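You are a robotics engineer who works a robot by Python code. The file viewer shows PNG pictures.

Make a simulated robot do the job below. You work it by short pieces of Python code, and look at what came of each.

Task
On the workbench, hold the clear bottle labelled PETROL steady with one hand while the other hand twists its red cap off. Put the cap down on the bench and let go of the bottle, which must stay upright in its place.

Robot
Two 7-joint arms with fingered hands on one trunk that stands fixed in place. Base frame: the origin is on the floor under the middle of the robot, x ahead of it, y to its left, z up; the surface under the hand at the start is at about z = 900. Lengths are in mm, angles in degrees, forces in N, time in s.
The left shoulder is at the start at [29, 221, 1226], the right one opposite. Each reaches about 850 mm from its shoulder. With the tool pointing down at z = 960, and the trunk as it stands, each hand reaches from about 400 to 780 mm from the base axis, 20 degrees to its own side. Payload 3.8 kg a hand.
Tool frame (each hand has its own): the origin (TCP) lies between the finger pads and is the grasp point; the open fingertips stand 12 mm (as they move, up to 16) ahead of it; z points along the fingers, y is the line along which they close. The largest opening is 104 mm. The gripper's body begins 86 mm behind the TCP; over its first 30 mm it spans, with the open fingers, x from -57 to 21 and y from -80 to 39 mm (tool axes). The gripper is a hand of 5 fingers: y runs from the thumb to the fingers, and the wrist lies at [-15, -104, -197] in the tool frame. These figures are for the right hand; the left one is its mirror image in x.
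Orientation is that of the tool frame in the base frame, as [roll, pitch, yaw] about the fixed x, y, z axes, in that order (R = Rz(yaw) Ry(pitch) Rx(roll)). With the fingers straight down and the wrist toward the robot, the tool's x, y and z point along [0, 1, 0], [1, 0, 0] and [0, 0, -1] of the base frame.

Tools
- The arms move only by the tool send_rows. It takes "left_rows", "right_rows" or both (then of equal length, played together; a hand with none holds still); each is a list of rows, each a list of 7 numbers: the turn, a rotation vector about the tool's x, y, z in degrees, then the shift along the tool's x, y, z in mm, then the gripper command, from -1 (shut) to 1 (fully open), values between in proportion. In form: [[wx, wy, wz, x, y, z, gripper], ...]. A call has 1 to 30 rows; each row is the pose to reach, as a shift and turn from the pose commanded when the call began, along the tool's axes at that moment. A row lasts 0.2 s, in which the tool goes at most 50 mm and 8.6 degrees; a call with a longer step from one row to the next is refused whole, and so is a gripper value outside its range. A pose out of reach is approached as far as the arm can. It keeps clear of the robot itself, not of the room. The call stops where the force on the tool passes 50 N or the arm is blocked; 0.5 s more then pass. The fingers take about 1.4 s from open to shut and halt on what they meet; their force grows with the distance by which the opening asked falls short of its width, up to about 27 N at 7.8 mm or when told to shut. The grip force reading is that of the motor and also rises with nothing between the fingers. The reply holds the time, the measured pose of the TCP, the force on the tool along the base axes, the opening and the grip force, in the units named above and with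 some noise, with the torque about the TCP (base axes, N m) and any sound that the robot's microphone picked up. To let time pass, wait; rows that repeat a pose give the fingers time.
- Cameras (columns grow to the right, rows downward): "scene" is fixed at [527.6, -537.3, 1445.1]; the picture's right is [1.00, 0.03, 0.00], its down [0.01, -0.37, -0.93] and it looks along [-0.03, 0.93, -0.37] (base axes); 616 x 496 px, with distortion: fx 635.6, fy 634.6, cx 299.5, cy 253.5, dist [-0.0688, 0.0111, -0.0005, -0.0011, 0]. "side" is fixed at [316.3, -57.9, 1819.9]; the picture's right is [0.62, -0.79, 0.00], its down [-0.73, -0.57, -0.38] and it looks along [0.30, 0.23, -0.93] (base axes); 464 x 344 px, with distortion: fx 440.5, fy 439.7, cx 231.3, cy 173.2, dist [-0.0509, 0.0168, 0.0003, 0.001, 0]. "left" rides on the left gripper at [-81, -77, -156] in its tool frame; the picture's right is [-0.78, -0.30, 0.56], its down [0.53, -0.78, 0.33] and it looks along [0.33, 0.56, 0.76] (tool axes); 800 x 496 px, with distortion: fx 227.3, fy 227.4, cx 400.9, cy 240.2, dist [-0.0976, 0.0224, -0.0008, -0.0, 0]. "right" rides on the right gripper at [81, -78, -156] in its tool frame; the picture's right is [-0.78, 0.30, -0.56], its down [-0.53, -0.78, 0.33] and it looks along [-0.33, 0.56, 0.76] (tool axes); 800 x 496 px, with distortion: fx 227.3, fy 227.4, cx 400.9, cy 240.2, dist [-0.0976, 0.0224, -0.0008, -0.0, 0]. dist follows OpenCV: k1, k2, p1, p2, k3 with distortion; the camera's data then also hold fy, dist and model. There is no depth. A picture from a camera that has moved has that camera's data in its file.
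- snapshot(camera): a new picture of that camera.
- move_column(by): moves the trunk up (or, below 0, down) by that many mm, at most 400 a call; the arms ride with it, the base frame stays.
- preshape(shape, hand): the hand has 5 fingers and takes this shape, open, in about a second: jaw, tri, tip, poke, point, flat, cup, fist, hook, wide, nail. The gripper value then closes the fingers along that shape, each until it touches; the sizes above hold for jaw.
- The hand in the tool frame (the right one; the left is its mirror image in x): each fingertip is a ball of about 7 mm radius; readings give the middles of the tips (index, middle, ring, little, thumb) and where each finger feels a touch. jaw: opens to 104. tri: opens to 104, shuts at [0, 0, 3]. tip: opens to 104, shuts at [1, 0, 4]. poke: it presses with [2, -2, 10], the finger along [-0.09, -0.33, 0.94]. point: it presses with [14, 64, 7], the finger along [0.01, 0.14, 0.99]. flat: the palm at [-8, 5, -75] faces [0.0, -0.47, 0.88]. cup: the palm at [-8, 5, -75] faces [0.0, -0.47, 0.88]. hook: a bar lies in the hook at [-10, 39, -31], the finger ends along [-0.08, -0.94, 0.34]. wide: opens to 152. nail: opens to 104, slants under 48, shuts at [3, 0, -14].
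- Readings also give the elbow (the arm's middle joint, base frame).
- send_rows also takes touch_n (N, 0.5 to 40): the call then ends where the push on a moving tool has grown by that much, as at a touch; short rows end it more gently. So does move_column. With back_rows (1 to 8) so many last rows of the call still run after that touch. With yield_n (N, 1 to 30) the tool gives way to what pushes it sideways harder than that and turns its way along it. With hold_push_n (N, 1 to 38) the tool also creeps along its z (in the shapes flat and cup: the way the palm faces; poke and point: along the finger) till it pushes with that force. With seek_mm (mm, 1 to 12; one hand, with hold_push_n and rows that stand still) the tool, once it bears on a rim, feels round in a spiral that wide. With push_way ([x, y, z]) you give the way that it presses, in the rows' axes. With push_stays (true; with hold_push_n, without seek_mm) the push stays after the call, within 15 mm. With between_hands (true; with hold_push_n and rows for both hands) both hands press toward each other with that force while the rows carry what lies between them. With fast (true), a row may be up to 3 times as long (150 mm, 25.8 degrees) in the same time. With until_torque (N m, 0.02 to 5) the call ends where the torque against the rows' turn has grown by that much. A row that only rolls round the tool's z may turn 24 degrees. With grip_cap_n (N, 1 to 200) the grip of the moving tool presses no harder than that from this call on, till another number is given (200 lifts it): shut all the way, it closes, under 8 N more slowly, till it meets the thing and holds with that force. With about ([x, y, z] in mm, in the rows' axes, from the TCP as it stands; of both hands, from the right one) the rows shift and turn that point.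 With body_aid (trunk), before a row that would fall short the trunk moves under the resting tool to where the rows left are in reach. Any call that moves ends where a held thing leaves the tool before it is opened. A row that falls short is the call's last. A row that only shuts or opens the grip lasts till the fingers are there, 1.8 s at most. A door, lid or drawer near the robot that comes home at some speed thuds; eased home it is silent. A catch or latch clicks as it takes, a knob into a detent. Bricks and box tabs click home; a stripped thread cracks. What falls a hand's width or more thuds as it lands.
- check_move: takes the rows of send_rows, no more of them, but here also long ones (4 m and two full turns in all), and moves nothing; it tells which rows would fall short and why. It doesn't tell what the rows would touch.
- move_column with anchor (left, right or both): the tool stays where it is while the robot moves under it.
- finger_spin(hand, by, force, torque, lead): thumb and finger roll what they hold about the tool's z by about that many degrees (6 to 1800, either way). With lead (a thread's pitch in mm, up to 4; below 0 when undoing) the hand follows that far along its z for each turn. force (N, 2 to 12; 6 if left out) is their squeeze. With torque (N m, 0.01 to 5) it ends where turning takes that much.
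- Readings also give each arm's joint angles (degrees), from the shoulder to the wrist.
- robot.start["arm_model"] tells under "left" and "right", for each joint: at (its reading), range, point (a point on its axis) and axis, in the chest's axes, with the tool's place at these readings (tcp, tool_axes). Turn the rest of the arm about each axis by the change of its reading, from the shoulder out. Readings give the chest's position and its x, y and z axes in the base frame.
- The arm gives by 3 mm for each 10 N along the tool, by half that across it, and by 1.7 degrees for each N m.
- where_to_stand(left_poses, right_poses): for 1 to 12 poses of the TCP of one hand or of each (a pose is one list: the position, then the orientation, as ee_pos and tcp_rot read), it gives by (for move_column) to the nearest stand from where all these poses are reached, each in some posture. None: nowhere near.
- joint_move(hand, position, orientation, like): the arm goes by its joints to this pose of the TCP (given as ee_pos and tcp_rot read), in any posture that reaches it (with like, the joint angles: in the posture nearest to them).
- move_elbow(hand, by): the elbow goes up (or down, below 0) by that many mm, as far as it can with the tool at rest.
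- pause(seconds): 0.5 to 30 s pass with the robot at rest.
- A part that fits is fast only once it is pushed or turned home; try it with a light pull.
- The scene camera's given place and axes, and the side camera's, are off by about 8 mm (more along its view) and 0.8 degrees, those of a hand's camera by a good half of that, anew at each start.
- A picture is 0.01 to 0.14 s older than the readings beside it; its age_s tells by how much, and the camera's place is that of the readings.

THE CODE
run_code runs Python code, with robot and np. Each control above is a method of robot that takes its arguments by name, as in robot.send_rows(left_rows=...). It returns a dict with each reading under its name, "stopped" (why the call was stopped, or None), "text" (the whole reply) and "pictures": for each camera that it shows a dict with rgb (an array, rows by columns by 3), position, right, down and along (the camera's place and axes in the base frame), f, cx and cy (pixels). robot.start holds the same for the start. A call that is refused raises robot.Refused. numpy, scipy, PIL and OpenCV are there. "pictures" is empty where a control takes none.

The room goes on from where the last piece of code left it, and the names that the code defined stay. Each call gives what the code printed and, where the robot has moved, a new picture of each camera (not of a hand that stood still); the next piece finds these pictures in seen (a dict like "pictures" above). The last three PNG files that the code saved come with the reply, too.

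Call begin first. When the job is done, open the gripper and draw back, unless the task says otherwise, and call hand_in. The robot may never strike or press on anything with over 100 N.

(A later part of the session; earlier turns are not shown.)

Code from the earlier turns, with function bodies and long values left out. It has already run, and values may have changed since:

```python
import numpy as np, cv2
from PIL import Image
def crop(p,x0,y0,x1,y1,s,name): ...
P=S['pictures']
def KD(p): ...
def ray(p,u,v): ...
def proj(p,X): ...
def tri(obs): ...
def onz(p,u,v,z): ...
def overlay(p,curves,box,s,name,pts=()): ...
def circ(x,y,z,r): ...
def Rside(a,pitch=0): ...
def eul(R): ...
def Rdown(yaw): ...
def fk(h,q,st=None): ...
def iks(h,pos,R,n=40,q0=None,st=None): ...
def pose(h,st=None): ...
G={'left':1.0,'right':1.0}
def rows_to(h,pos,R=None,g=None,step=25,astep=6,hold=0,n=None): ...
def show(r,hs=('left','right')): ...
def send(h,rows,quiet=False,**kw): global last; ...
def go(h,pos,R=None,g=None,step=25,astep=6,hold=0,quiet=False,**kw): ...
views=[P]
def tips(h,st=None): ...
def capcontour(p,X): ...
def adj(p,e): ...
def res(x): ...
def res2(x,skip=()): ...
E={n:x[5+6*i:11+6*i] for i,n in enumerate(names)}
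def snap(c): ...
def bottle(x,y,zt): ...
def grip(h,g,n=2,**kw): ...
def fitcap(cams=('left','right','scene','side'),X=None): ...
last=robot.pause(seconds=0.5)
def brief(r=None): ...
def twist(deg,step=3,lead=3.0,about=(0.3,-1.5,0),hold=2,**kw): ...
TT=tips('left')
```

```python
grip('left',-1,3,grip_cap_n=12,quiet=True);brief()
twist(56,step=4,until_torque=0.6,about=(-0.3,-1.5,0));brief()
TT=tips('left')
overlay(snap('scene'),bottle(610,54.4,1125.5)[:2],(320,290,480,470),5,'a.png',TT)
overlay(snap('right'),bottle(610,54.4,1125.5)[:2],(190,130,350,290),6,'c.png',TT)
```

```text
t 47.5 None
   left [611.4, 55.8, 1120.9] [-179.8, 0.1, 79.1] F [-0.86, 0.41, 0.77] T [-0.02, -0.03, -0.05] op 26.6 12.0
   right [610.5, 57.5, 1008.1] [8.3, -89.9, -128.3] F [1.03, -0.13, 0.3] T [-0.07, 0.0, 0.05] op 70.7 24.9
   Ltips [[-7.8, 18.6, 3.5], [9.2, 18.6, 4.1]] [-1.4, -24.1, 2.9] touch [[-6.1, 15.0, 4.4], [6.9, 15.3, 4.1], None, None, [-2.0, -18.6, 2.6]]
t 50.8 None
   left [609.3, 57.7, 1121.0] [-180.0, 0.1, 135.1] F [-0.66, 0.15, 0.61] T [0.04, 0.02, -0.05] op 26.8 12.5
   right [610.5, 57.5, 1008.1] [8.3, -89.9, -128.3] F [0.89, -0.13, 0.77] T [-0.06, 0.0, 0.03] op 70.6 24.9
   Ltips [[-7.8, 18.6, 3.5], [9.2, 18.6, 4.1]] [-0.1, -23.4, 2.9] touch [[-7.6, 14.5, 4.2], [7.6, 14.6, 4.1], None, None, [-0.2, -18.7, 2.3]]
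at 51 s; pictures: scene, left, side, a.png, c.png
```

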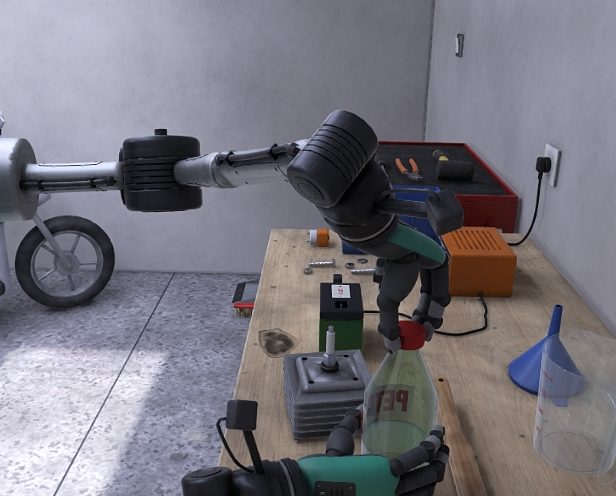

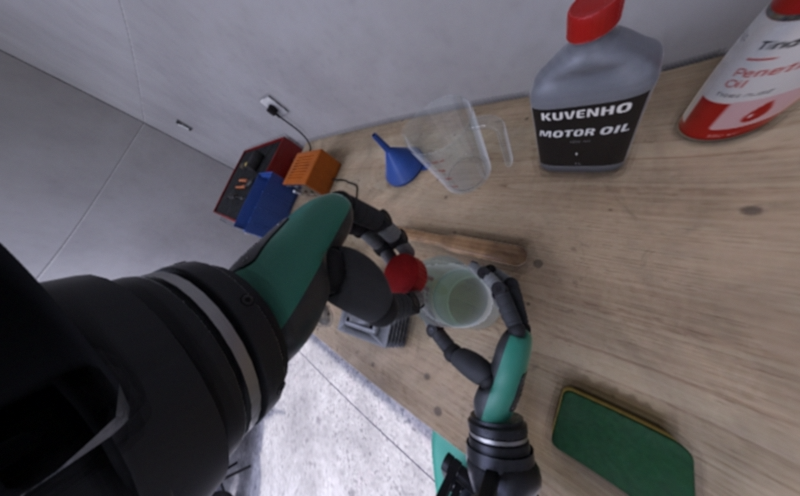

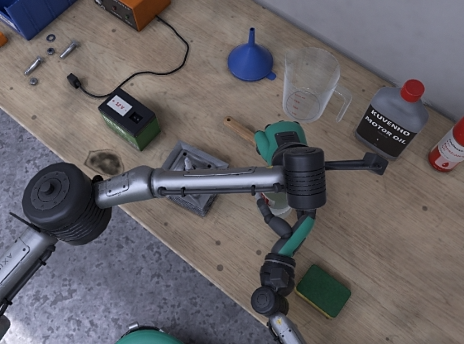

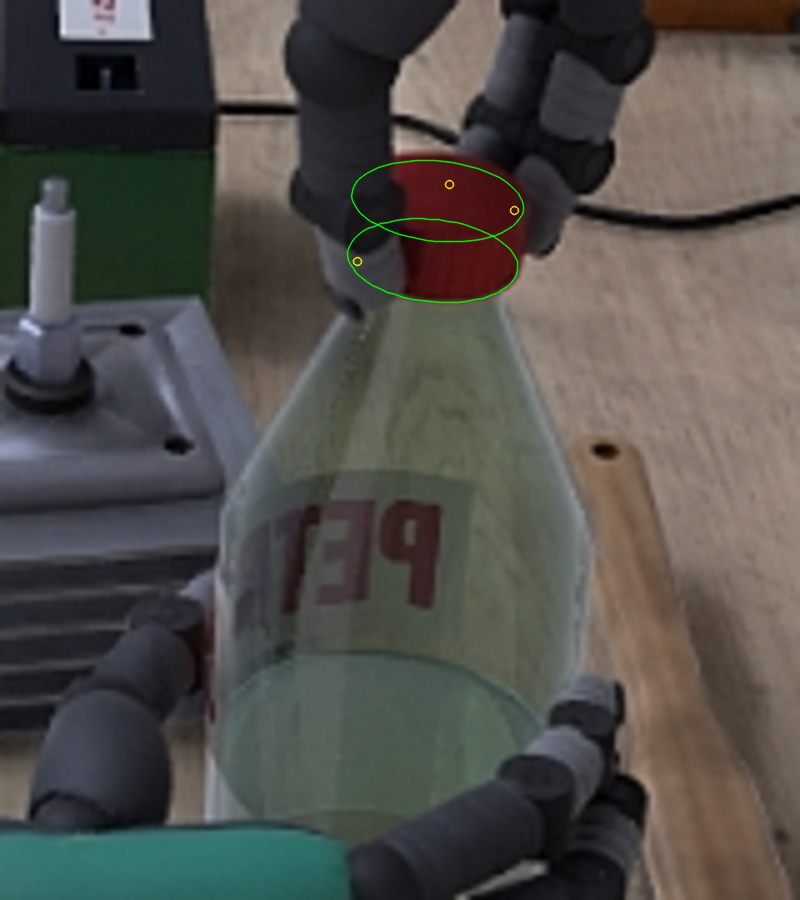

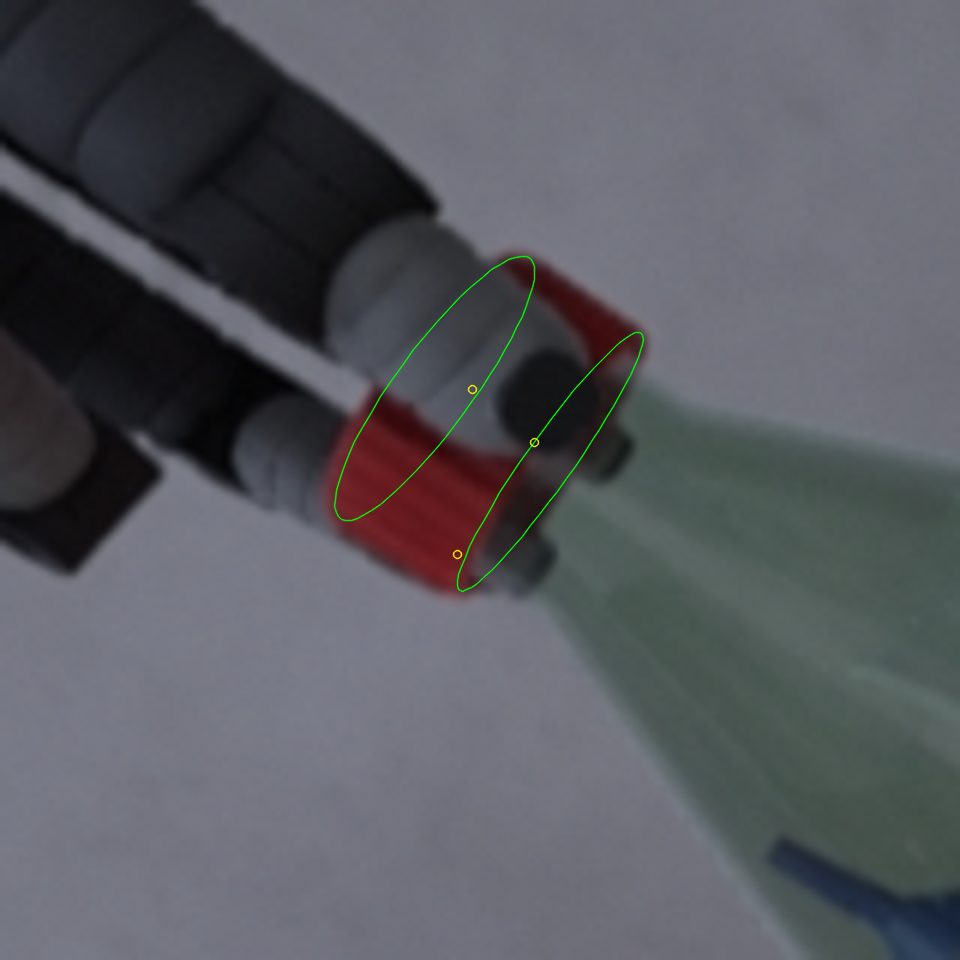

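```python
def pulltest(d=3.0):
    z0=last['left_ee_pos'][2];f0=last['left_mean force'][2]
    send('left',[[0,0,0,0,0,-d*k/3,-1] for k in (1,2,3,3,3,3)],quiet=True)
    f1=last['left_mean force'][2]
    print('pull: dz',round(last['left_ee_pos'][2]-z0,1),'F',f0,f1,'right F',last['right_mean force'],last['stopped'])
    return f1
def back(d=3.0): send('left',[[0,0,0,0,0,d*k/2,-1] for k in (1,2,2)],quiet=True)
def regrip(z):
    grip('left',0.1,3,quiet=True)
    go('left',[610.2,55.0,z],Rdown(35),astep=8,hold=3,quiet=True)
    p,_=pose('left')
    if np.linalg.norm(p-[610.2,55.0,z])>1.2: go('left',[610.2,55.0,z],Rdown(35),hold=3,quiet=True)
    grip('left',-1,5,grip_cap_n=5,quiet=True)
    grip('left',-1,3,grip_cap_n=12,quiet=True);brief()
f=pulltest()
if f<-1.5:
    back();regrip(1123)
    twist(100,step=5,until_torque=0.6,about=(0,-1.5,0));brief()
    f=pulltest()
TT=tips('left')
overlay(snap('scene'),bottle(610,54.4,1125.5)[:2],(320,290,480,470),5,'a.png',TT)
overlay(snap('right'),bottle(610,54.4,1125.5)[:2],(190,130,350,290),6,'c.png',TT)
```

```text
pull: dz 1.1 F 0.61 -3.0 right F [0.72, -0.5, 1.27] None
t 62.2 None
   left [611.1, 54.6, 1122.3] [-179.9, 0.2, 34.9] F [-0.75, 0.23, 0.09] T [0.0, 0.0, -0.01] op 25.9 11.9
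   right [610.7, 56.8, 1007.9] [47.9, -89.9, -168.1] F [0.95, -0.96, 0.32] T [-0.13, -0.07, 0.0] op 69.9 24.5
   Ltips [[-9.0, 20.2, 4.2], [9.4, 19.0, 4.4]] [0.2, -24.2, 2.5] touch [[-7.2, 15.9, 4.3], [6.7, 14.7, 3.8], None, None, [-0.2, -19.4, 2.7]]
t 66.8 None
   left [610.8, 57.9, 1122.6] [-179.8, 0.0, 134.8] F [-2.12, 1.05, 1.13] T [-0.02, 0.02, -0.07] op 25.8 11.9
   right [610.8, 57.4, 1008.2] [-33.9, -89.7, -86.2] F [2.22, -0.42, 0.1] T [0.03, 0.03, 0.02] op 70.0 24.9
   Ltips [[-8.8, 19.5, 3.8], [9.4, 19.0, 4.4]] [1.7, -24.5, 2.7] touch [[-6.5, 15.4, 4.6], [7.4, 13.6, 4.0], None, None, [-0.7, -19.5, 2.9]]
pull: dz 1.8 F 1.13 -3.05 right F [2.16, -0.35, 1.56] None
at 68 s; pictures: scene, side, a.png, c.png
```

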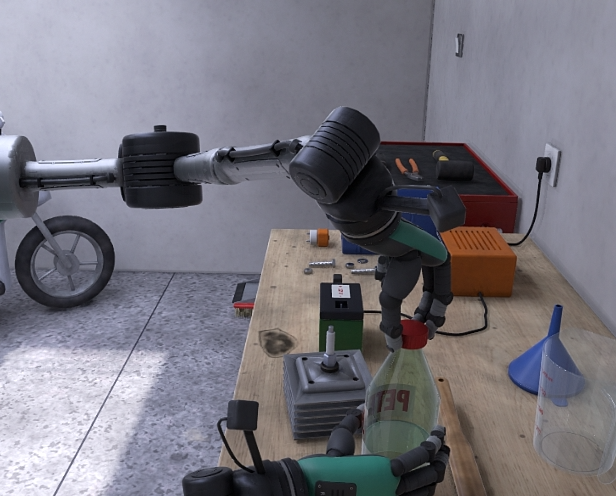

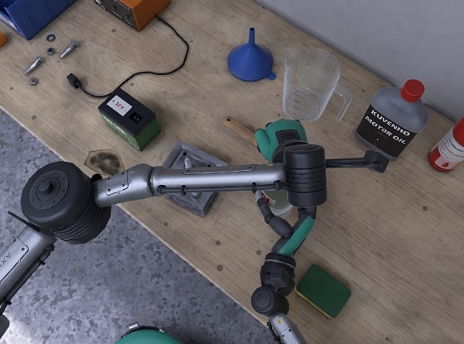

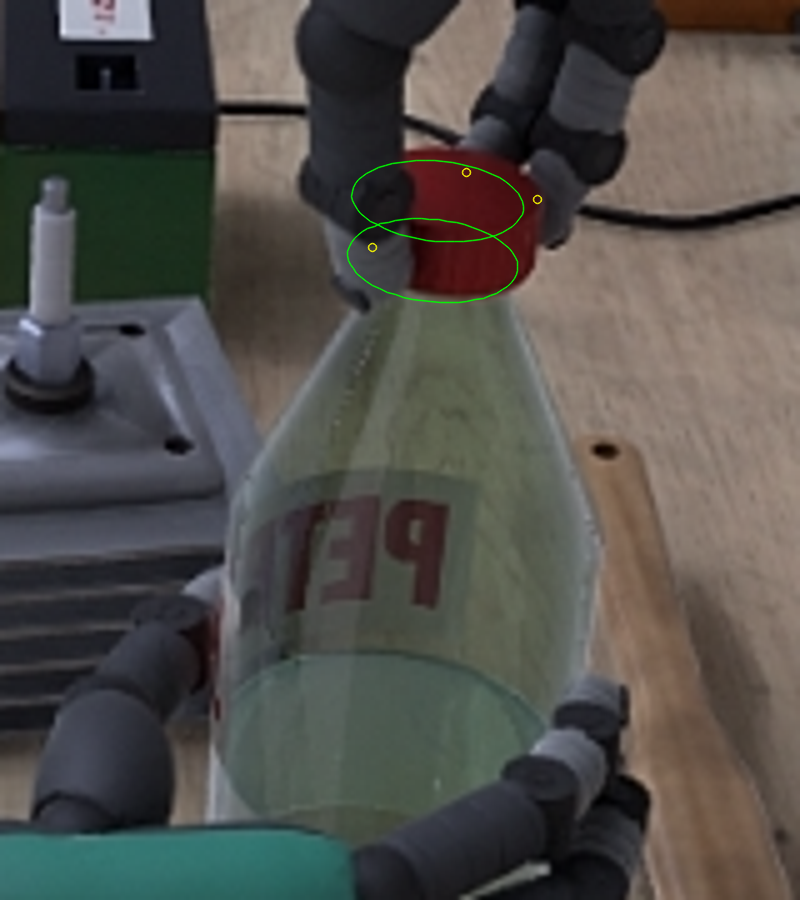

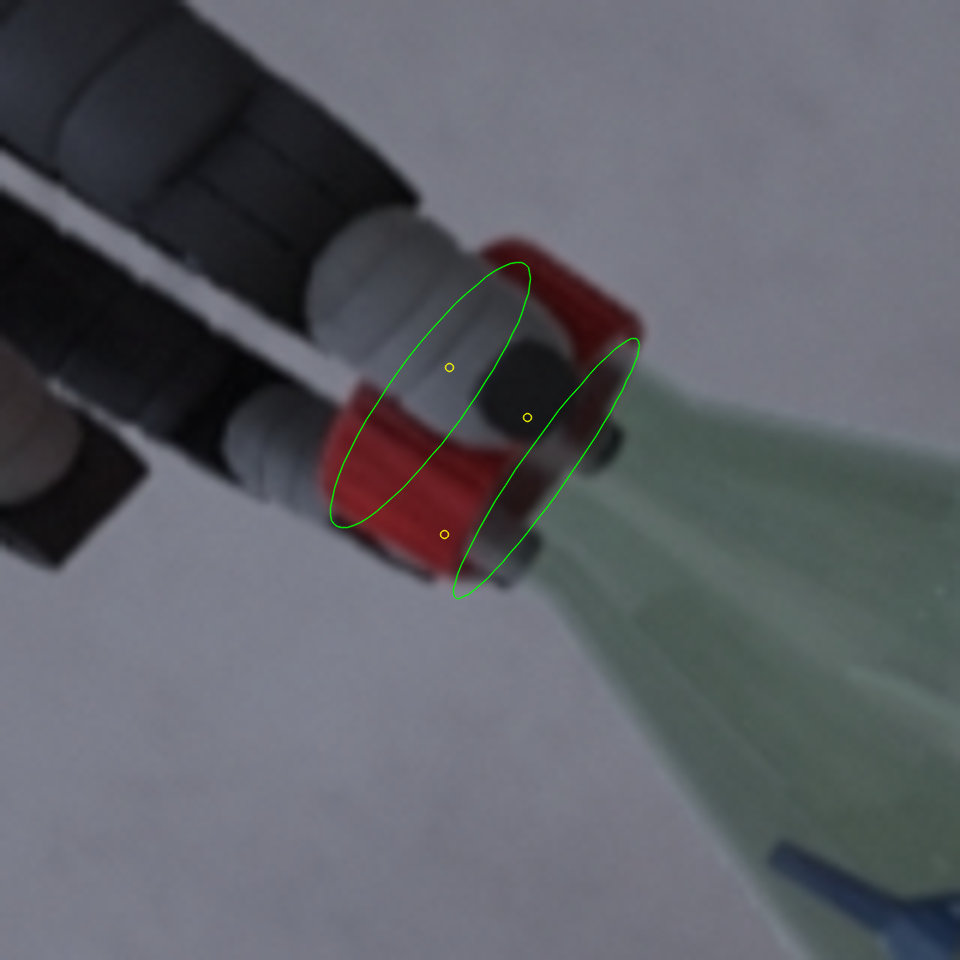

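```python
def twist2(deg=100,step=5,lead=3.5,drift=(-1.5,-0.7,0)):
    n=int(np.ceil(deg/step));_,R=pose('left');d=R.T@(np.array(drift)+[0,0,lead*deg/360])
    rows=[[0,0,-deg*k/n,*[float(a) for a in d*k/n],-1] for k in range(1,n+1)]
    return send('left',rows+[rows[-1]]*2,quiet=True,about=[0,-1.5,0],until_torque=0.6)
back();regrip(1124)
twist2();brief()
f=pulltest()
TT=tips('left')
overlay(snap('scene'),bottle(610,54.4,1125.5)[:2],(320,290,480,470),5,'a.png',TT)
overlay(snap('right'),bottle(610,54.4,1125.5)[:2],(190,130,350,290),6,'c.png',TT)
```

```text
t 78.6 None
   left [609.2, 55.4, 1123.7] [179.9, 0.0, 35.1] F [0.34, -0.88, -0.17] T [0.0, 0.04, 0.0] op 26.8 12.1
   right [609.4, 56.6, 1008.4] [59.2, -89.8, -179.4] F [-0.5, 0.52, 0.15] T [-0.17, -0.14, -0.02] op 69.9 24.8
   Ltips [[-9.2, 18.3, 4.3], [9.4, 18.8, 3.9]] [0.3, -24.4, 2.9] touch [[-7.5, 14.6, 3.3], [6.5, 15.4, 3.9], None, None, [-0.8, -19.0, 3.3]]
t 83.1 None
   left [608.5, 58.0, 1125.3] [179.3, 0.0, 135.5] F [2.34, -2.01, 1.16] T [-0.03, 0.01, -0.04] op 26.8 12.2
   right [609.1, 56.8, 1008.7] [70.1, -89.5, 170.0] F [-2.15, 1.16, 0.41] T [-0.23, -0.25, 0.01] op 68.2 25.0
   Ltips [[-9.2, 18.3, 4.3], [9.4, 18.8, 3.9]] [-0.6, -23.8, 2.0] touch [[-6.5, 14.8, 4.6], [6.9, 14.6, 3.7], None, None, [-0.3, -19.0, 2.8]]
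pull: dz -0.6 F 1.16 -2.46 right F [-2.11, 1.4, -0.22] None
at 84 s; pictures: scene, left, side, a.png, c.png
```

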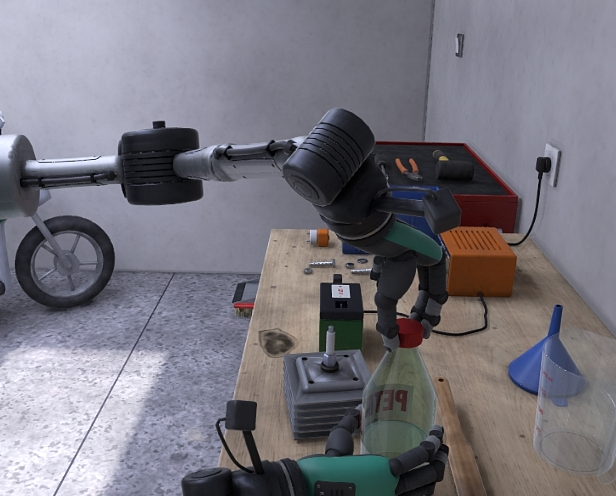

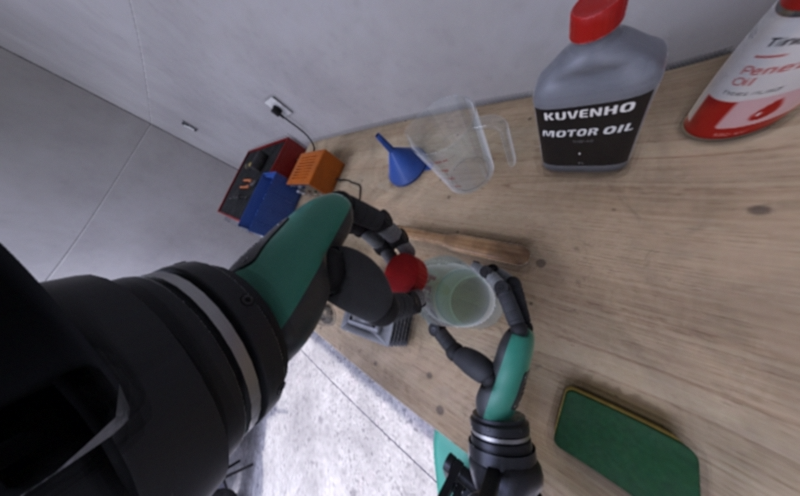

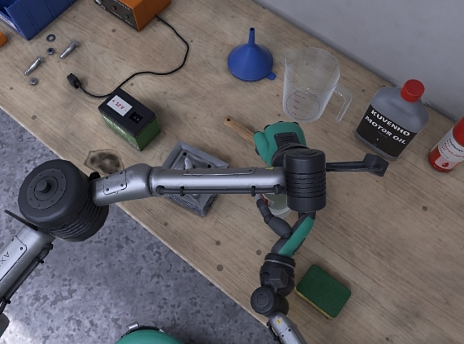

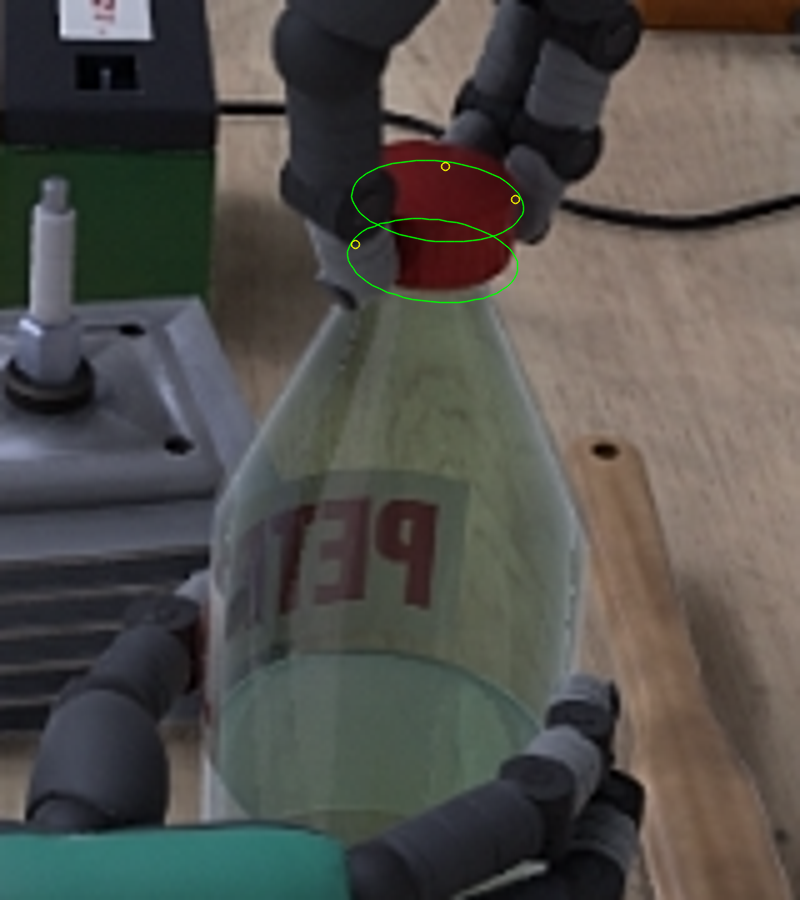

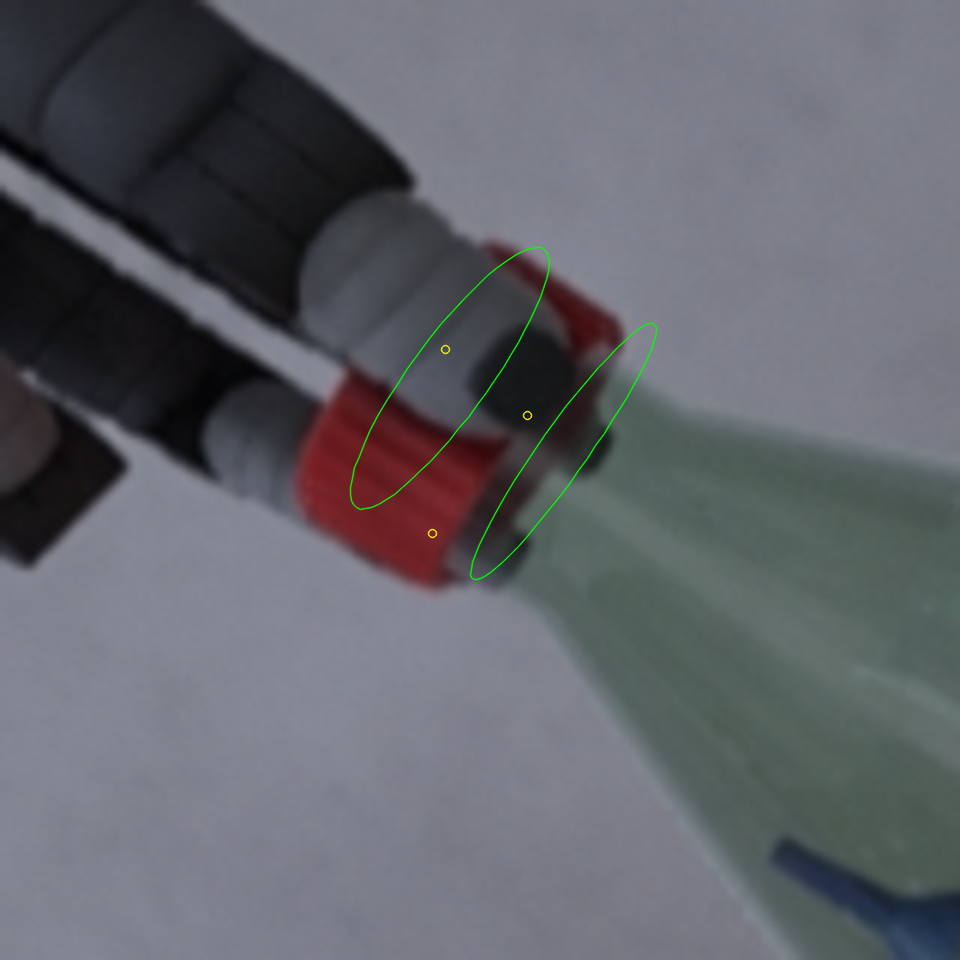

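```python
back();regrip(1125)
twist2(drift=(0,-0.5,0));brief()
f=pulltest()
TT=tips('left')
overlay(snap('scene'),bottle(610,54.4,1125.5)[:2],(320,290,480,470),5,'a.png',TT)
overlay(snap('right'),bottle(610,54.4,1125.5)[:2],(190,130,350,290),6,'c.png',TT)
```

```text
t 95.2 None
   left [610.5, 56.9, 1124.8] [-179.6, 0.4, 35.0] F [1.08, -1.36, 0.04] T [0.0, -0.03, 0.04] op 26.6 12.6
   right [609.1, 55.7, 1007.5] [43.3, -89.7, -163.4] F [-1.35, 1.7, -0.44] T [-0.15, -0.16, 0.05] op 68.0 24.7
   Ltips [[-10.3, 20.0, 4.2], [9.4, 18.6, 3.3]] [0.3, -24.3, 2.4] touch [[-7.3, 15.6, 4.6], [6.7, 14.9, 4.2], None, None, [-1.0, -20.1, 2.9]]
t 99.6 None
   left [609.3, 57.7, 1127.4] [-179.8, -0.4, 135.1] F [0.19, 0.3, -0.22] T [0.01, 0.01, -0.03] op 25.9 11.9
   right [610.9, 55.7, 1008.9] [24.0, -89.8, -144.3] F [0.44, 0.34, 0.58] T [-0.13, -0.11, 0.04] op 67.9 24.9
   Ltips [[-9.9, 19.0, 4.0], [9.0, 17.9, 4.1]] [-0.4, -24.7, 3.2] touch [[-7.4, 15.0, 3.8], [7.3, 13.9, 3.6], None, None, [-1.3, -19.2, 3.0]]
pull: dz 2.2 F -0.22 0.07 right F [0.46, -0.09, 0.36] None
at 101 s; pictures: scene, left, side, a.png, c.png
```

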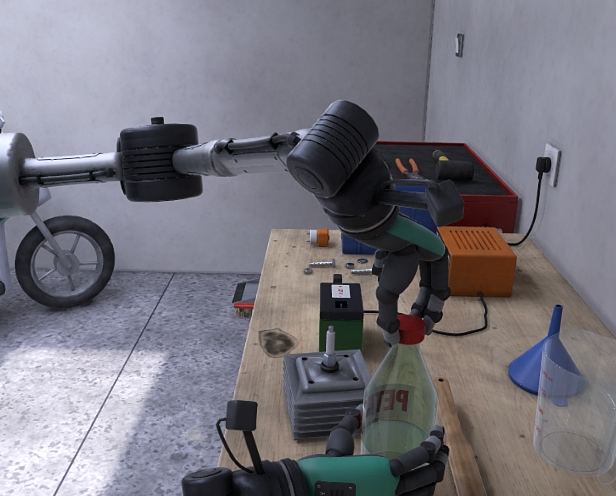

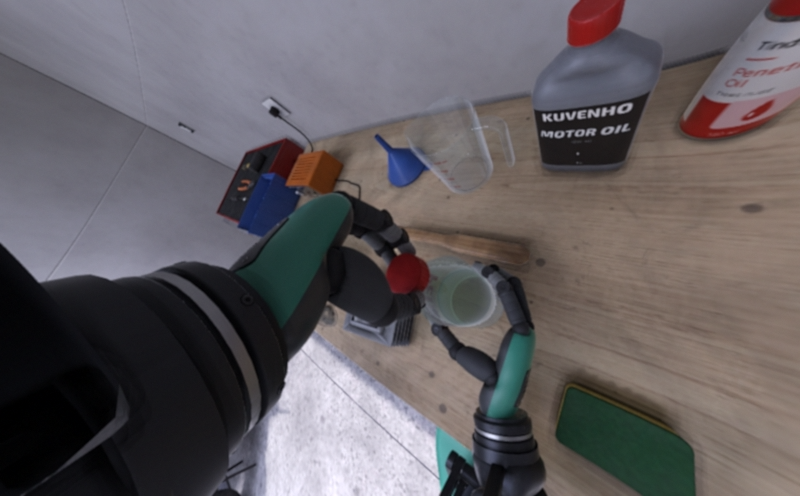

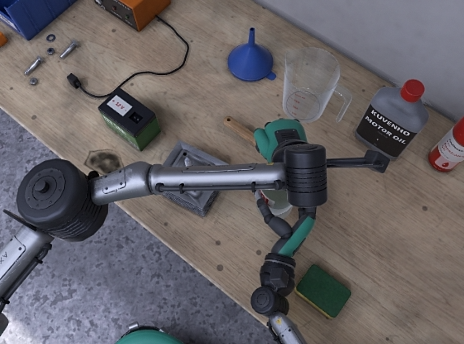

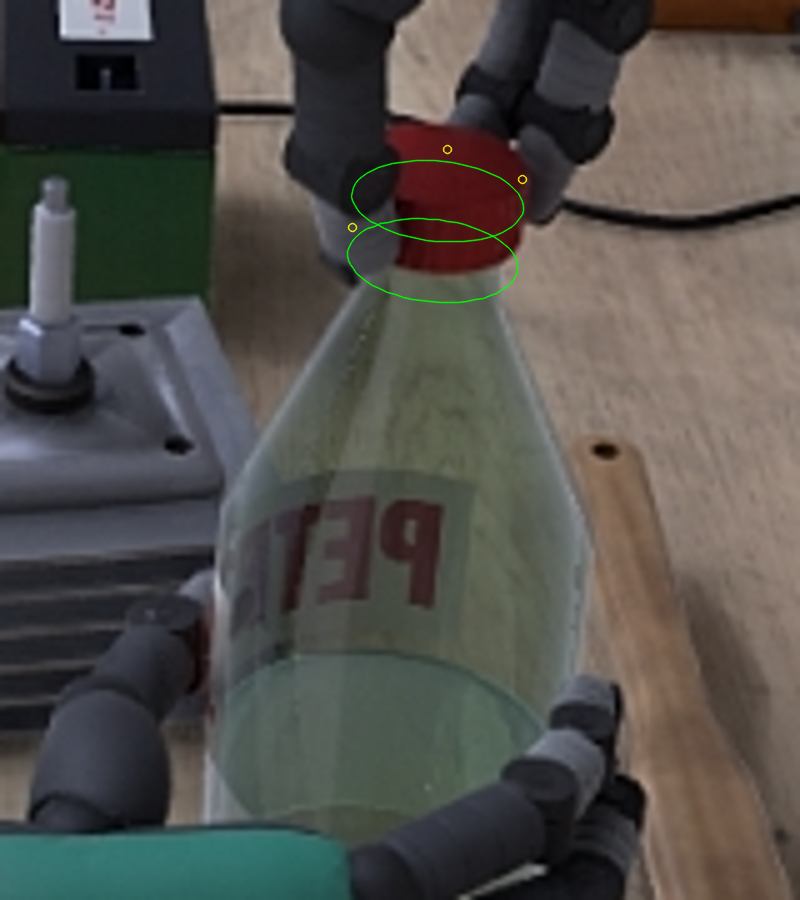

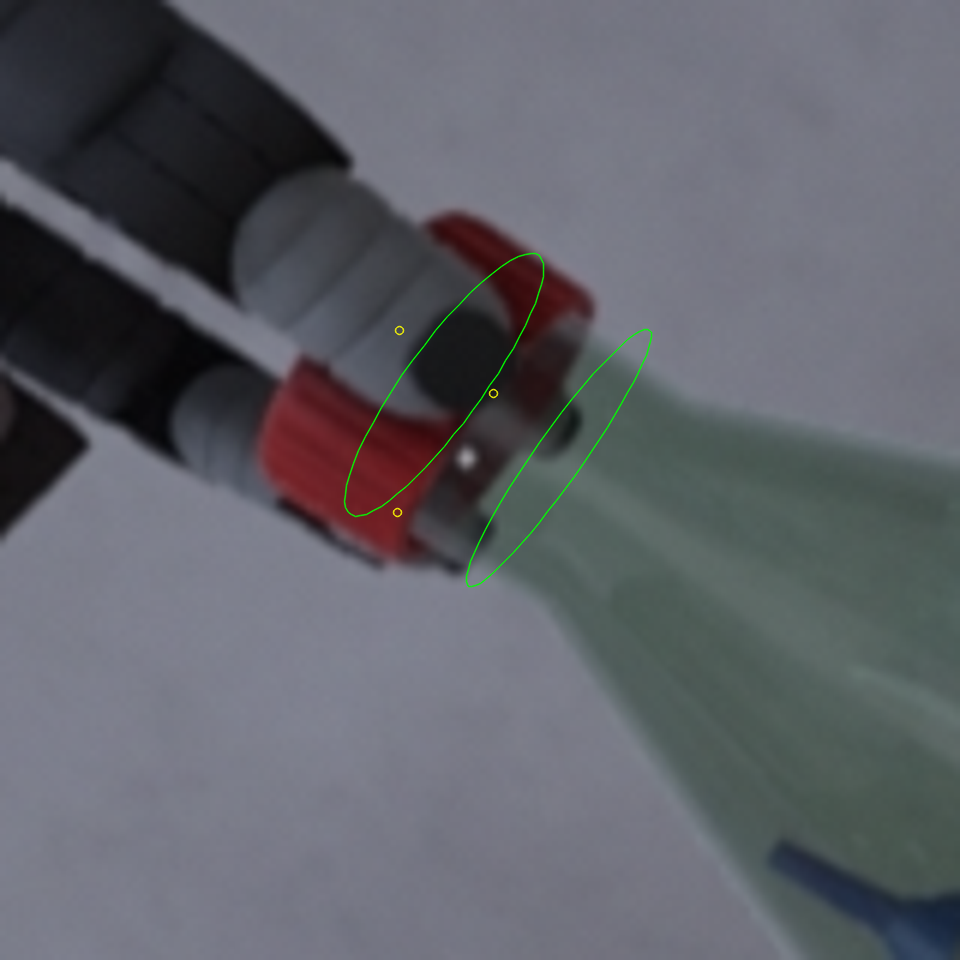

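```python
send('left',[[0,0,0,0,0,-2.5*k,-1] for k in range(1,9)]+[[0,0,0,0,0,-20,-1]]*2,quiet=True,touch_n=3);brief()
if last['stopped'] is None:
    send('left',[[0,0,0,0,0,-6*k,-1] for k in range(1,7)]+[[0,0,0,0,0,-36,-1]]*2,quiet=True);brief()
TT=tips('left')
overlay(snap('scene'),bottle(610,54.4,1125.5)[:2],(320,230,480,410),5,'a.png',TT)
overlay(snap('right'),bottle(610,54.4,1125.5)[:2],(100,80,350,290),4,'c.png',TT)
```

```text
t 103.1 None
   left [609.9, 58.8, 1149.1] [-179.8, -0.5, 135.0] F [-0.37, -0.31, -0.14] T [-0.02, 0.0, 0.01] op 25.9 12.6
   right [610.6, 56.0, 1008.9] [16.0, -89.8, -136.3] F [-0.31, 0.31, 0.6] T [-0.13, -0.05, 0.01] op 68.0 24.9
   Ltips [[-9.9, 19.0, 4.0], [9.0, 17.9, 4.1]] [-0.4, -24.7, 3.2] touch [[-6.8, 14.6, 3.6], [7.2, 13.7, 4.0], None, None, [-0.5, -18.6, 2.6]]
t 104.8 None
   left [611.2, 57.6, 1186.7] [-179.8, -0.5, 135.0] F [-0.17, -0.06, -0.08] T [-0.03, 0.0, 0.02] op 25.9 12.7
   right [611.1, 56.2, 1009.1] [18.1, -89.8, -138.1] F [1.52, 0.72, 1.34] T [-0.07, -0.1, 0.05] op 68.2 24.6
   Ltips [[-9.9, 19.0, 4.0], [9.0, 17.9, 4.1]] [-0.4, -24.7, 3.2] touch [[-6.9, 14.8, 4.6], [7.4, 12.5, 3.8], None, None, [-0.9, -18.7, 2.9]]
at 105 s; pictures: scene, left, side, a.png, c.png
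```

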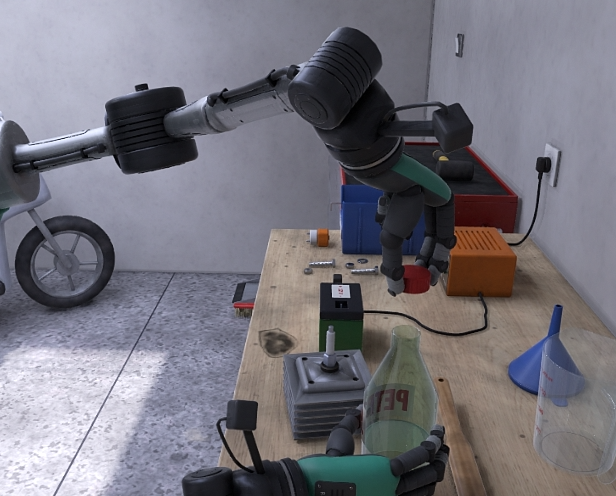

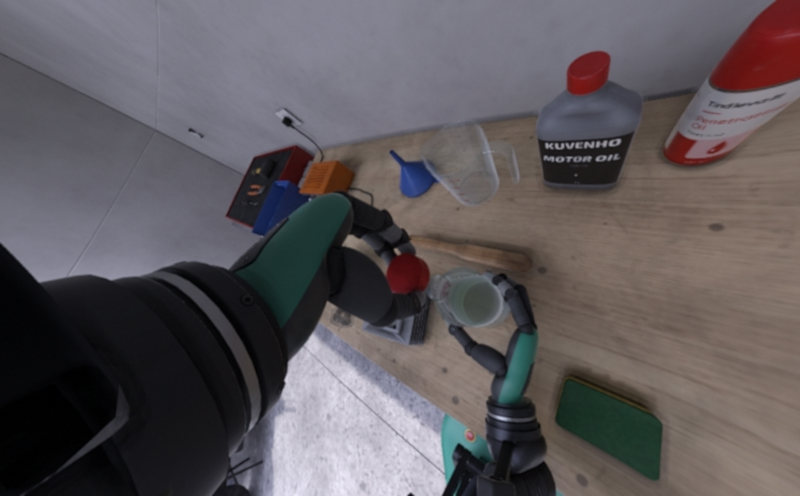

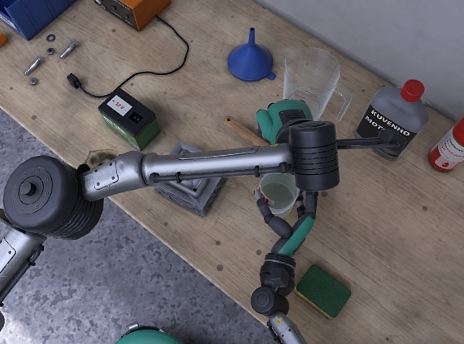

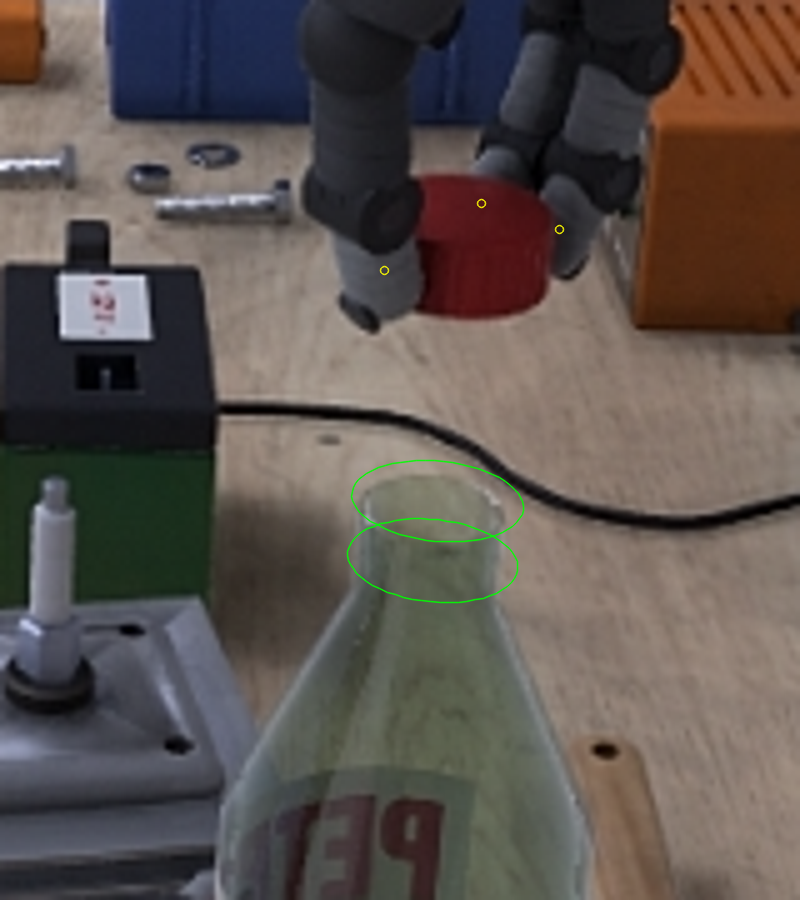

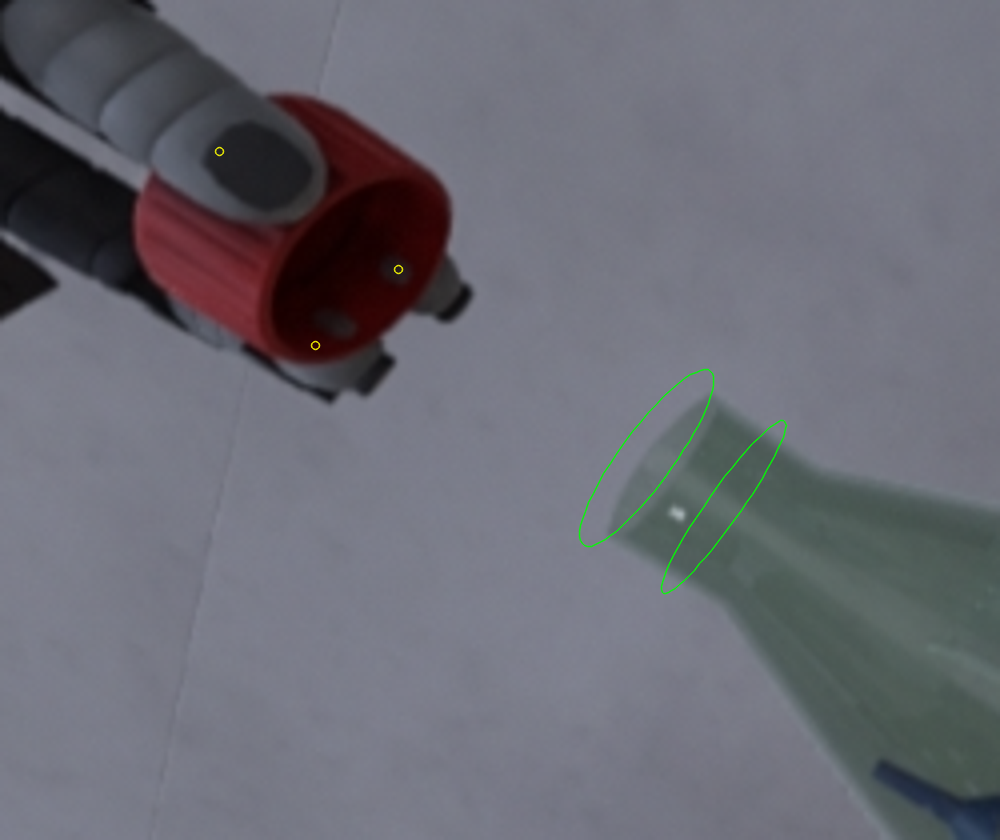

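```python
p=adj(views[2]['side'],E['side'])
xs=np.arange(950,350,-0.75);ys=np.arange(600,-250,-0.75)
XX,YY=np.meshgrid(xs,ys,indexing='ij')
uv=proj(p,np.stack([XX.ravel(),YY.ravel(),np.full(XX.size,899.)],1)).reshape(*XX.shape,2).astype(np.float32)
im=cv2.remap(p['rgb'],uv[...,0],uv[...,1],cv2.INTER_CUBIC)
for xv in range(400,950,100):
    r=int((950-xv)/.75);cv2.line(im,(0,r),(im.shape[1],r),(255,255,0),1);cv2.putText(im,str(xv),(2,r-3),0,.5,(255,255,0))
for yv in range(-200,600,100):
    c=int((600-yv)/.75);cv2.line(im,(c,0),(c,im.shape[0]),(255,255,0),1);cv2.putText(im,str(yv),(c+2,14),0,.5,(255,255,0))
Image.fromarray(im).save('a.png')
show(last)
for pos,yw in (([665,310,911],90),([470,100,911],45)):
    q=iks('left',np.array(pos,float),Rdown(yw),q0=np.array(last['left_joint angles']))
    print(pos,q,[fk('left',a)[2][3:] for a in q])
```

```text
t 104.8 stopped None
   left_ee_pos: [611.2, 57.6, 1186.7]
   left_tcp_rot: [-179.8, -0.5, 135.0]
   left_wrist_force: [0.0, -0.2, 0.1]
   left_mean force: [-0.17, -0.06, -0.08]
   left_ft_torque: [-0.03, 0.0, 0.02]
   left_opening: 25.9
   left_grasp_force: 12.7
   left_shape: tri
   left_fingertips: [[-9.9, 19.0, 4.0], [9.0, 17.9, 4.1], [25.7, -4.6, -64.7], [37.2, -5.9, -69.8], [-0.4, -24.7, 3.2]]
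   left_touch: [[-6.9, 14.8, 4.6], [7.4, 12.5, 3.8], -, -, [-0.9, -18.7, 2.9]]
   left_joint angles: [105.3, 7.1, -80.3, 58.9, 56.0, -107.7, 86.8]
   left_elbow: [312.4, 226.9, 1297.1]
   right_ee_pos: [611.1, 56.2, 1009.1]
   right_tcp_rot: [18.1, -89.8, -138.1]
   right_wrist_force: [1.1, 1.0, 1.9]
   right_mean force: [1.52, 0.72, 1.34]
   right_ft_torque: [-0.07, -0.1, 0.05]
   right_opening: 68.2
   right_grasp_force: 24.6
   right_shape: jaw
   right_fingertips: [[5.8, 41.0, 3.5], [-11.1, 41.0, 4.7], [-28.3, 42.9, 1.2], [-42.5, 39.1, -11.7], [0.4, -45.1, 3.4]]
   right_touch: [[5.9, 37.2, 2.9], [-11.2, 37.5, 3.8], [-27.5, 36.8, 0.5], [-41.4, 35.5, -10.4], [0.6, -41.0, 2.7]]
   right_joint angles: [71.5, 27.3, -101.6, 88.6, -41.1, -48.4, -150.6]
   right_elbow: [277.6, -327.7, 1121.9]
   left joints allow a turn about the tool's z of: [130.0, -30.0]
[665, 310, 911] [array([ 59.4,  39.4, -50.8,  64.5,  49. , -56.6,  18.7])] [array([[ 237.4,  388.2, 1111.1],
       [ 345.9,  384.7, 1100.1],
       [ 560.6,  325. , 1108.2],
       [ 593.7,  325.1, 1064.3]])]
[470, 100, 911] [array([ 67.2,  54.3, -80.3, 111.3,  62.2, -48.5,  15.5])] [array([[ 204.2,  440.8, 1148.9],
       [ 284.6,  369.8, 1129.4],
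       [ 406.8,  184.5, 1108.2],
       [ 430.3,  161. , 1064.3]])]
at 105 s; pictures: a.png
```

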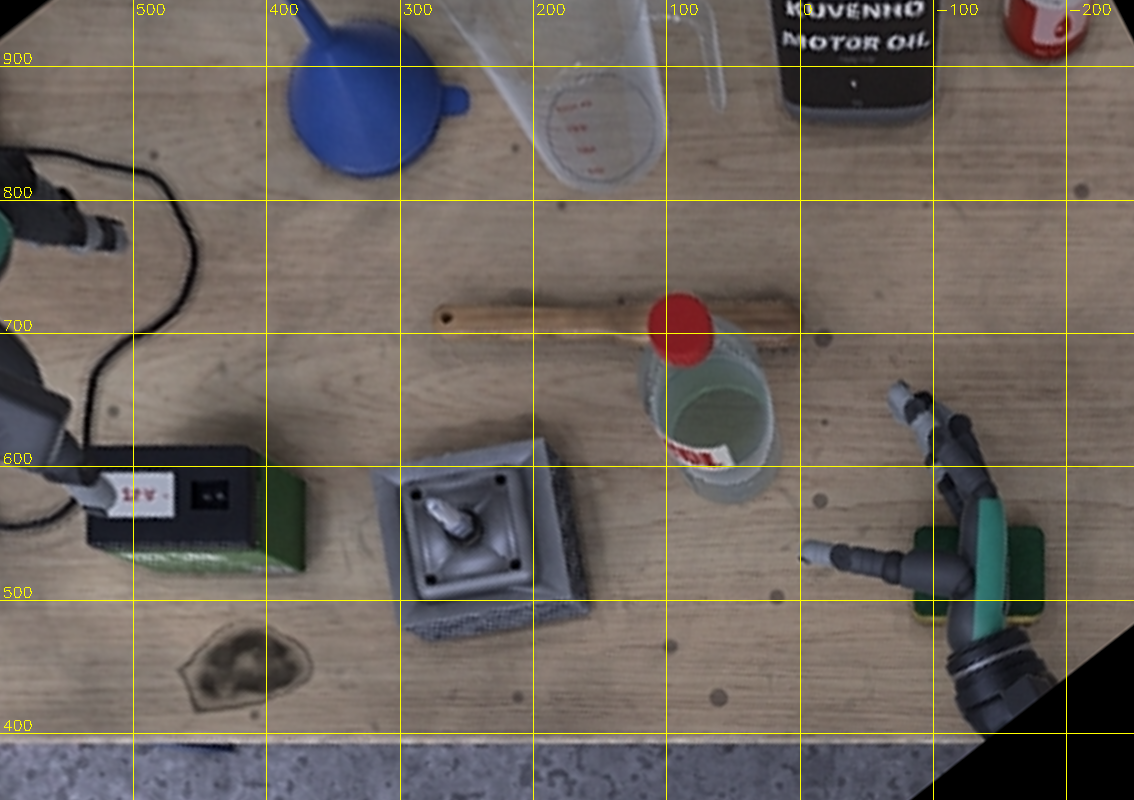

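```python
o,d=ray(adj(P['scene'],E['scene']),341,312);print('battery top front',o+d*(372-o[1])/d[1])
D=np.array([705,355,0.])
rw=rows_to('left',D+[0,0,1170],Rdown(90),step=14,hold=2)
print(len(rw),robot.check_move(left_rows=rw)['text'])
send('left',rw,quiet=True);brief()
rw=rows_to('left',D+[0,0,975],Rdown(90),step=12,hold=2)
print(robot.check_move(left_rows=rw)['text'])
send('left',rw,quiet=True);brief();print(last['left_elbow'],last['left_joint angles'])
```

```text
battery top front [553.2 372.  983.1]
25 every row is in reach
left fingertips at the last pose, as now bent (base frame): [[723.0, 345.0, 1164.0], [722.0, 364.0, 1164.0], [698.0, 382.0, 1233.0], [697.0, 393.0, 1238.0], [679.0, 355.0, 1165.0]]
t 109.9 None
   left [703.5, 356.1, 1168.7] [179.8, 0.2, 90.0] F [0.39, 0.64, 0.17] T [0.01, 0.01, 0.0] op 25.9 12.1
   right [611.0, 56.1, 1008.9] [18.1, -89.8, -138.1] F [0.73, -0.08, 0.69] T [-0.13, -0.13, 0.03] op 68.2 24.9
   Ltips [[-9.9, 19.0, 4.0], [9.0, 17.9, 4.1]] [0.0, -23.6, 2.8] touch [[-7.4, 15.5, 4.4], [6.3, 13.2, 4.3], None, None, [-0.4, -19.1, 3.8]]
every row is in reach
left fingertips at the last pose, as now bent (base frame): [[724.0, 345.0, 970.0], [723.0, 364.0, 970.0], [700.0, 381.0, 1039.0], [699.0, 392.0, 1044.0], [681.0, 355.0, 971.0]]
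t 113.9 None
   left [705.3, 355.0, 975.2] [179.8, 0.2, 90.1] F [0.2, -0.15, -0.34] T [-0.03, 0.0, 0.0] op 26.3 12.1
   right [610.7, 56.0, 1009.0] [-9.0, -89.8, -111.1] F [-0.09, 0.54, 0.18] T [-0.09, -0.1, 0.05] op 68.2 24.8
   Ltips [[-7.8, 19.7, 4.6], [9.0, 17.9, 4.1]] [-0.7, -24.2, 2.1] touch [[-5.4, 15.3, 4.3], [7.2, 13.5, 4.0], None, None, [-1.0, -19.3, 2.6]]
[273.9, 377.5, 1181.3] [79.4, 37.5, -70.9, 45.4, 70.3, -52.4, 7.8]
at 114 s; pictures: scene, left, side
```

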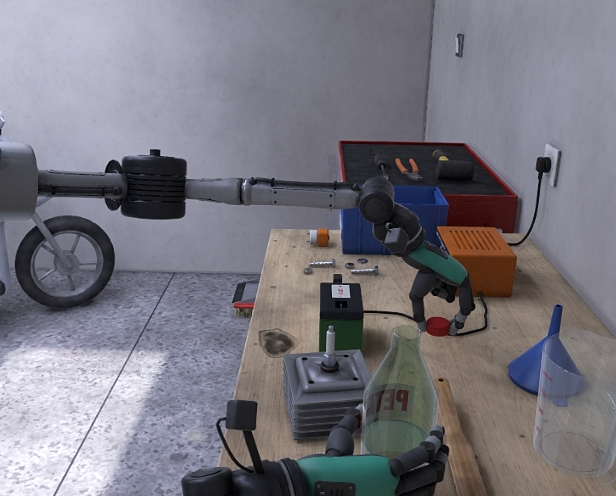

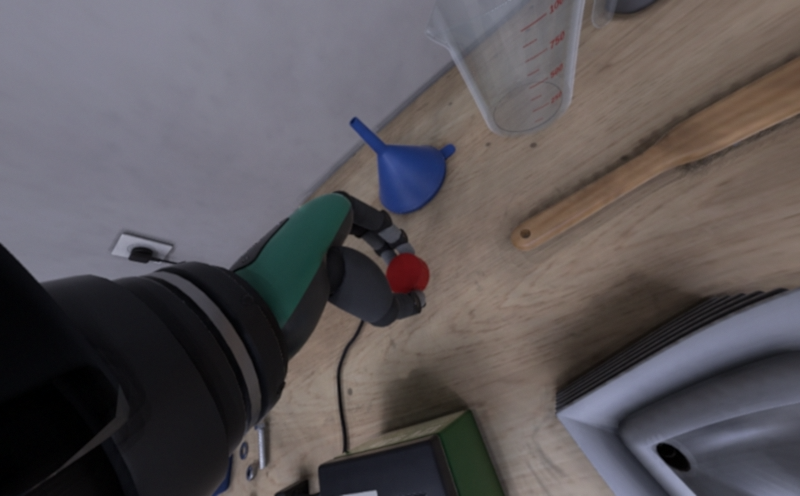

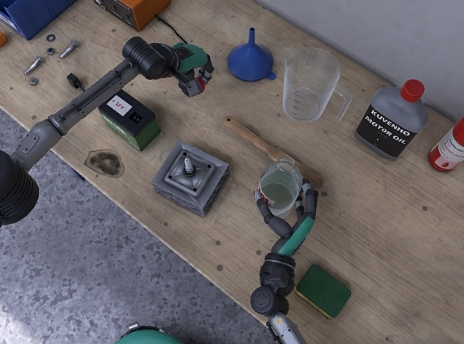

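```python
go('left',D+[0,0,926],Rdown(90),step=7,hold=2,quiet=True,touch_n=4);brief()
if last['stopped'] is None:
    go('left',D+[0,0,905],Rdown(90),step=1,quiet=True,touch_n=2);brief()
last=robot.pause(seconds=0.6);brief()
s=snap('scene');crop(s,390,300,490,400,8,'a.png')
s=snap('left');crop(s,350,220,470,340,7,'b.png')
```

```text
t 116.5 None
   left [705.3, 355.0, 925.0] [-179.8, -0.3, 90.0] F [0.06, 0.24, -0.18] T [0.05, 0.0, 0.0] op 26.1 12.3
   right [610.7, 56.0, 1009.0] [18.1, -89.8, -138.2] F [0.38, 0.12, 0.46] T [-0.1, -0.07, 0.03] op 68.3 25.1
   Ltips [[-7.8, 19.7, 4.6], [8.4, 19.6, 4.0]] [0.4, -23.7, 2.3] touch [[-5.2, 15.9, 4.4], [7.2, 15.1, 4.0], None, None, [0.3, -19.2, 3.3]]
t 120.5 stopped in row 17 (left hand): the force on the tool changed by as much as was asked; the commanded pose now lies on the row's line, as far along as the tool got
   left [704.7, 355.5, 912.7] [-179.9, -0.3, 89.9] F [-1.0, 0.3, 2.3] T [-0.01, 0.0, 0.02] op 26.5 11.9
   right [610.5, 56.2, 1009.1] [-9.0, -89.8, -111.1] F [0.1, 0.5, 0.5] T [-0.04, -0.01, 0.0] op 67.8 24.6
   Ltips [[-9.4, 20.4, 3.4], [8.4, 19.6, 4.0]] [0.4, -23.7, 2.3] touch [[-6.5, 16.2, 5.1], [7.0, 15.4, 4.9], None, None, [-0.2, -19.1, 2.6]]
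   * stopped in row 17 (left hand): the force on the tool changed by as much as was asked; the commanded pose now lies on the row's line, as far along as the tool got
t 121.1 None
   left [704.7, 355.5, 912.8] [-179.9, -0.3, 89.9] F [-0.47, -0.02, 0.9] T [-0.02, 0.01, -0.03] op 26.5 11.7
   right [610.5, 56.2, 1009.1] [-9.0, -89.8, -111.1] F [-0.24, 0.62, 0.41] T [0.0, -0.06, 0.04] op 67.8 25.2
   Ltips [[-9.4, 20.4, 3.4], [8.4, 19.6, 4.0]] [0.4, -23.7, 2.3] touch [[-7.0, 15.9, 4.9], [6.5, 14.5, 3.7], None, None, [0.4, -18.6, 2.4]]
at 121 s; pictures: scene, left, side, a.png, b.png
```

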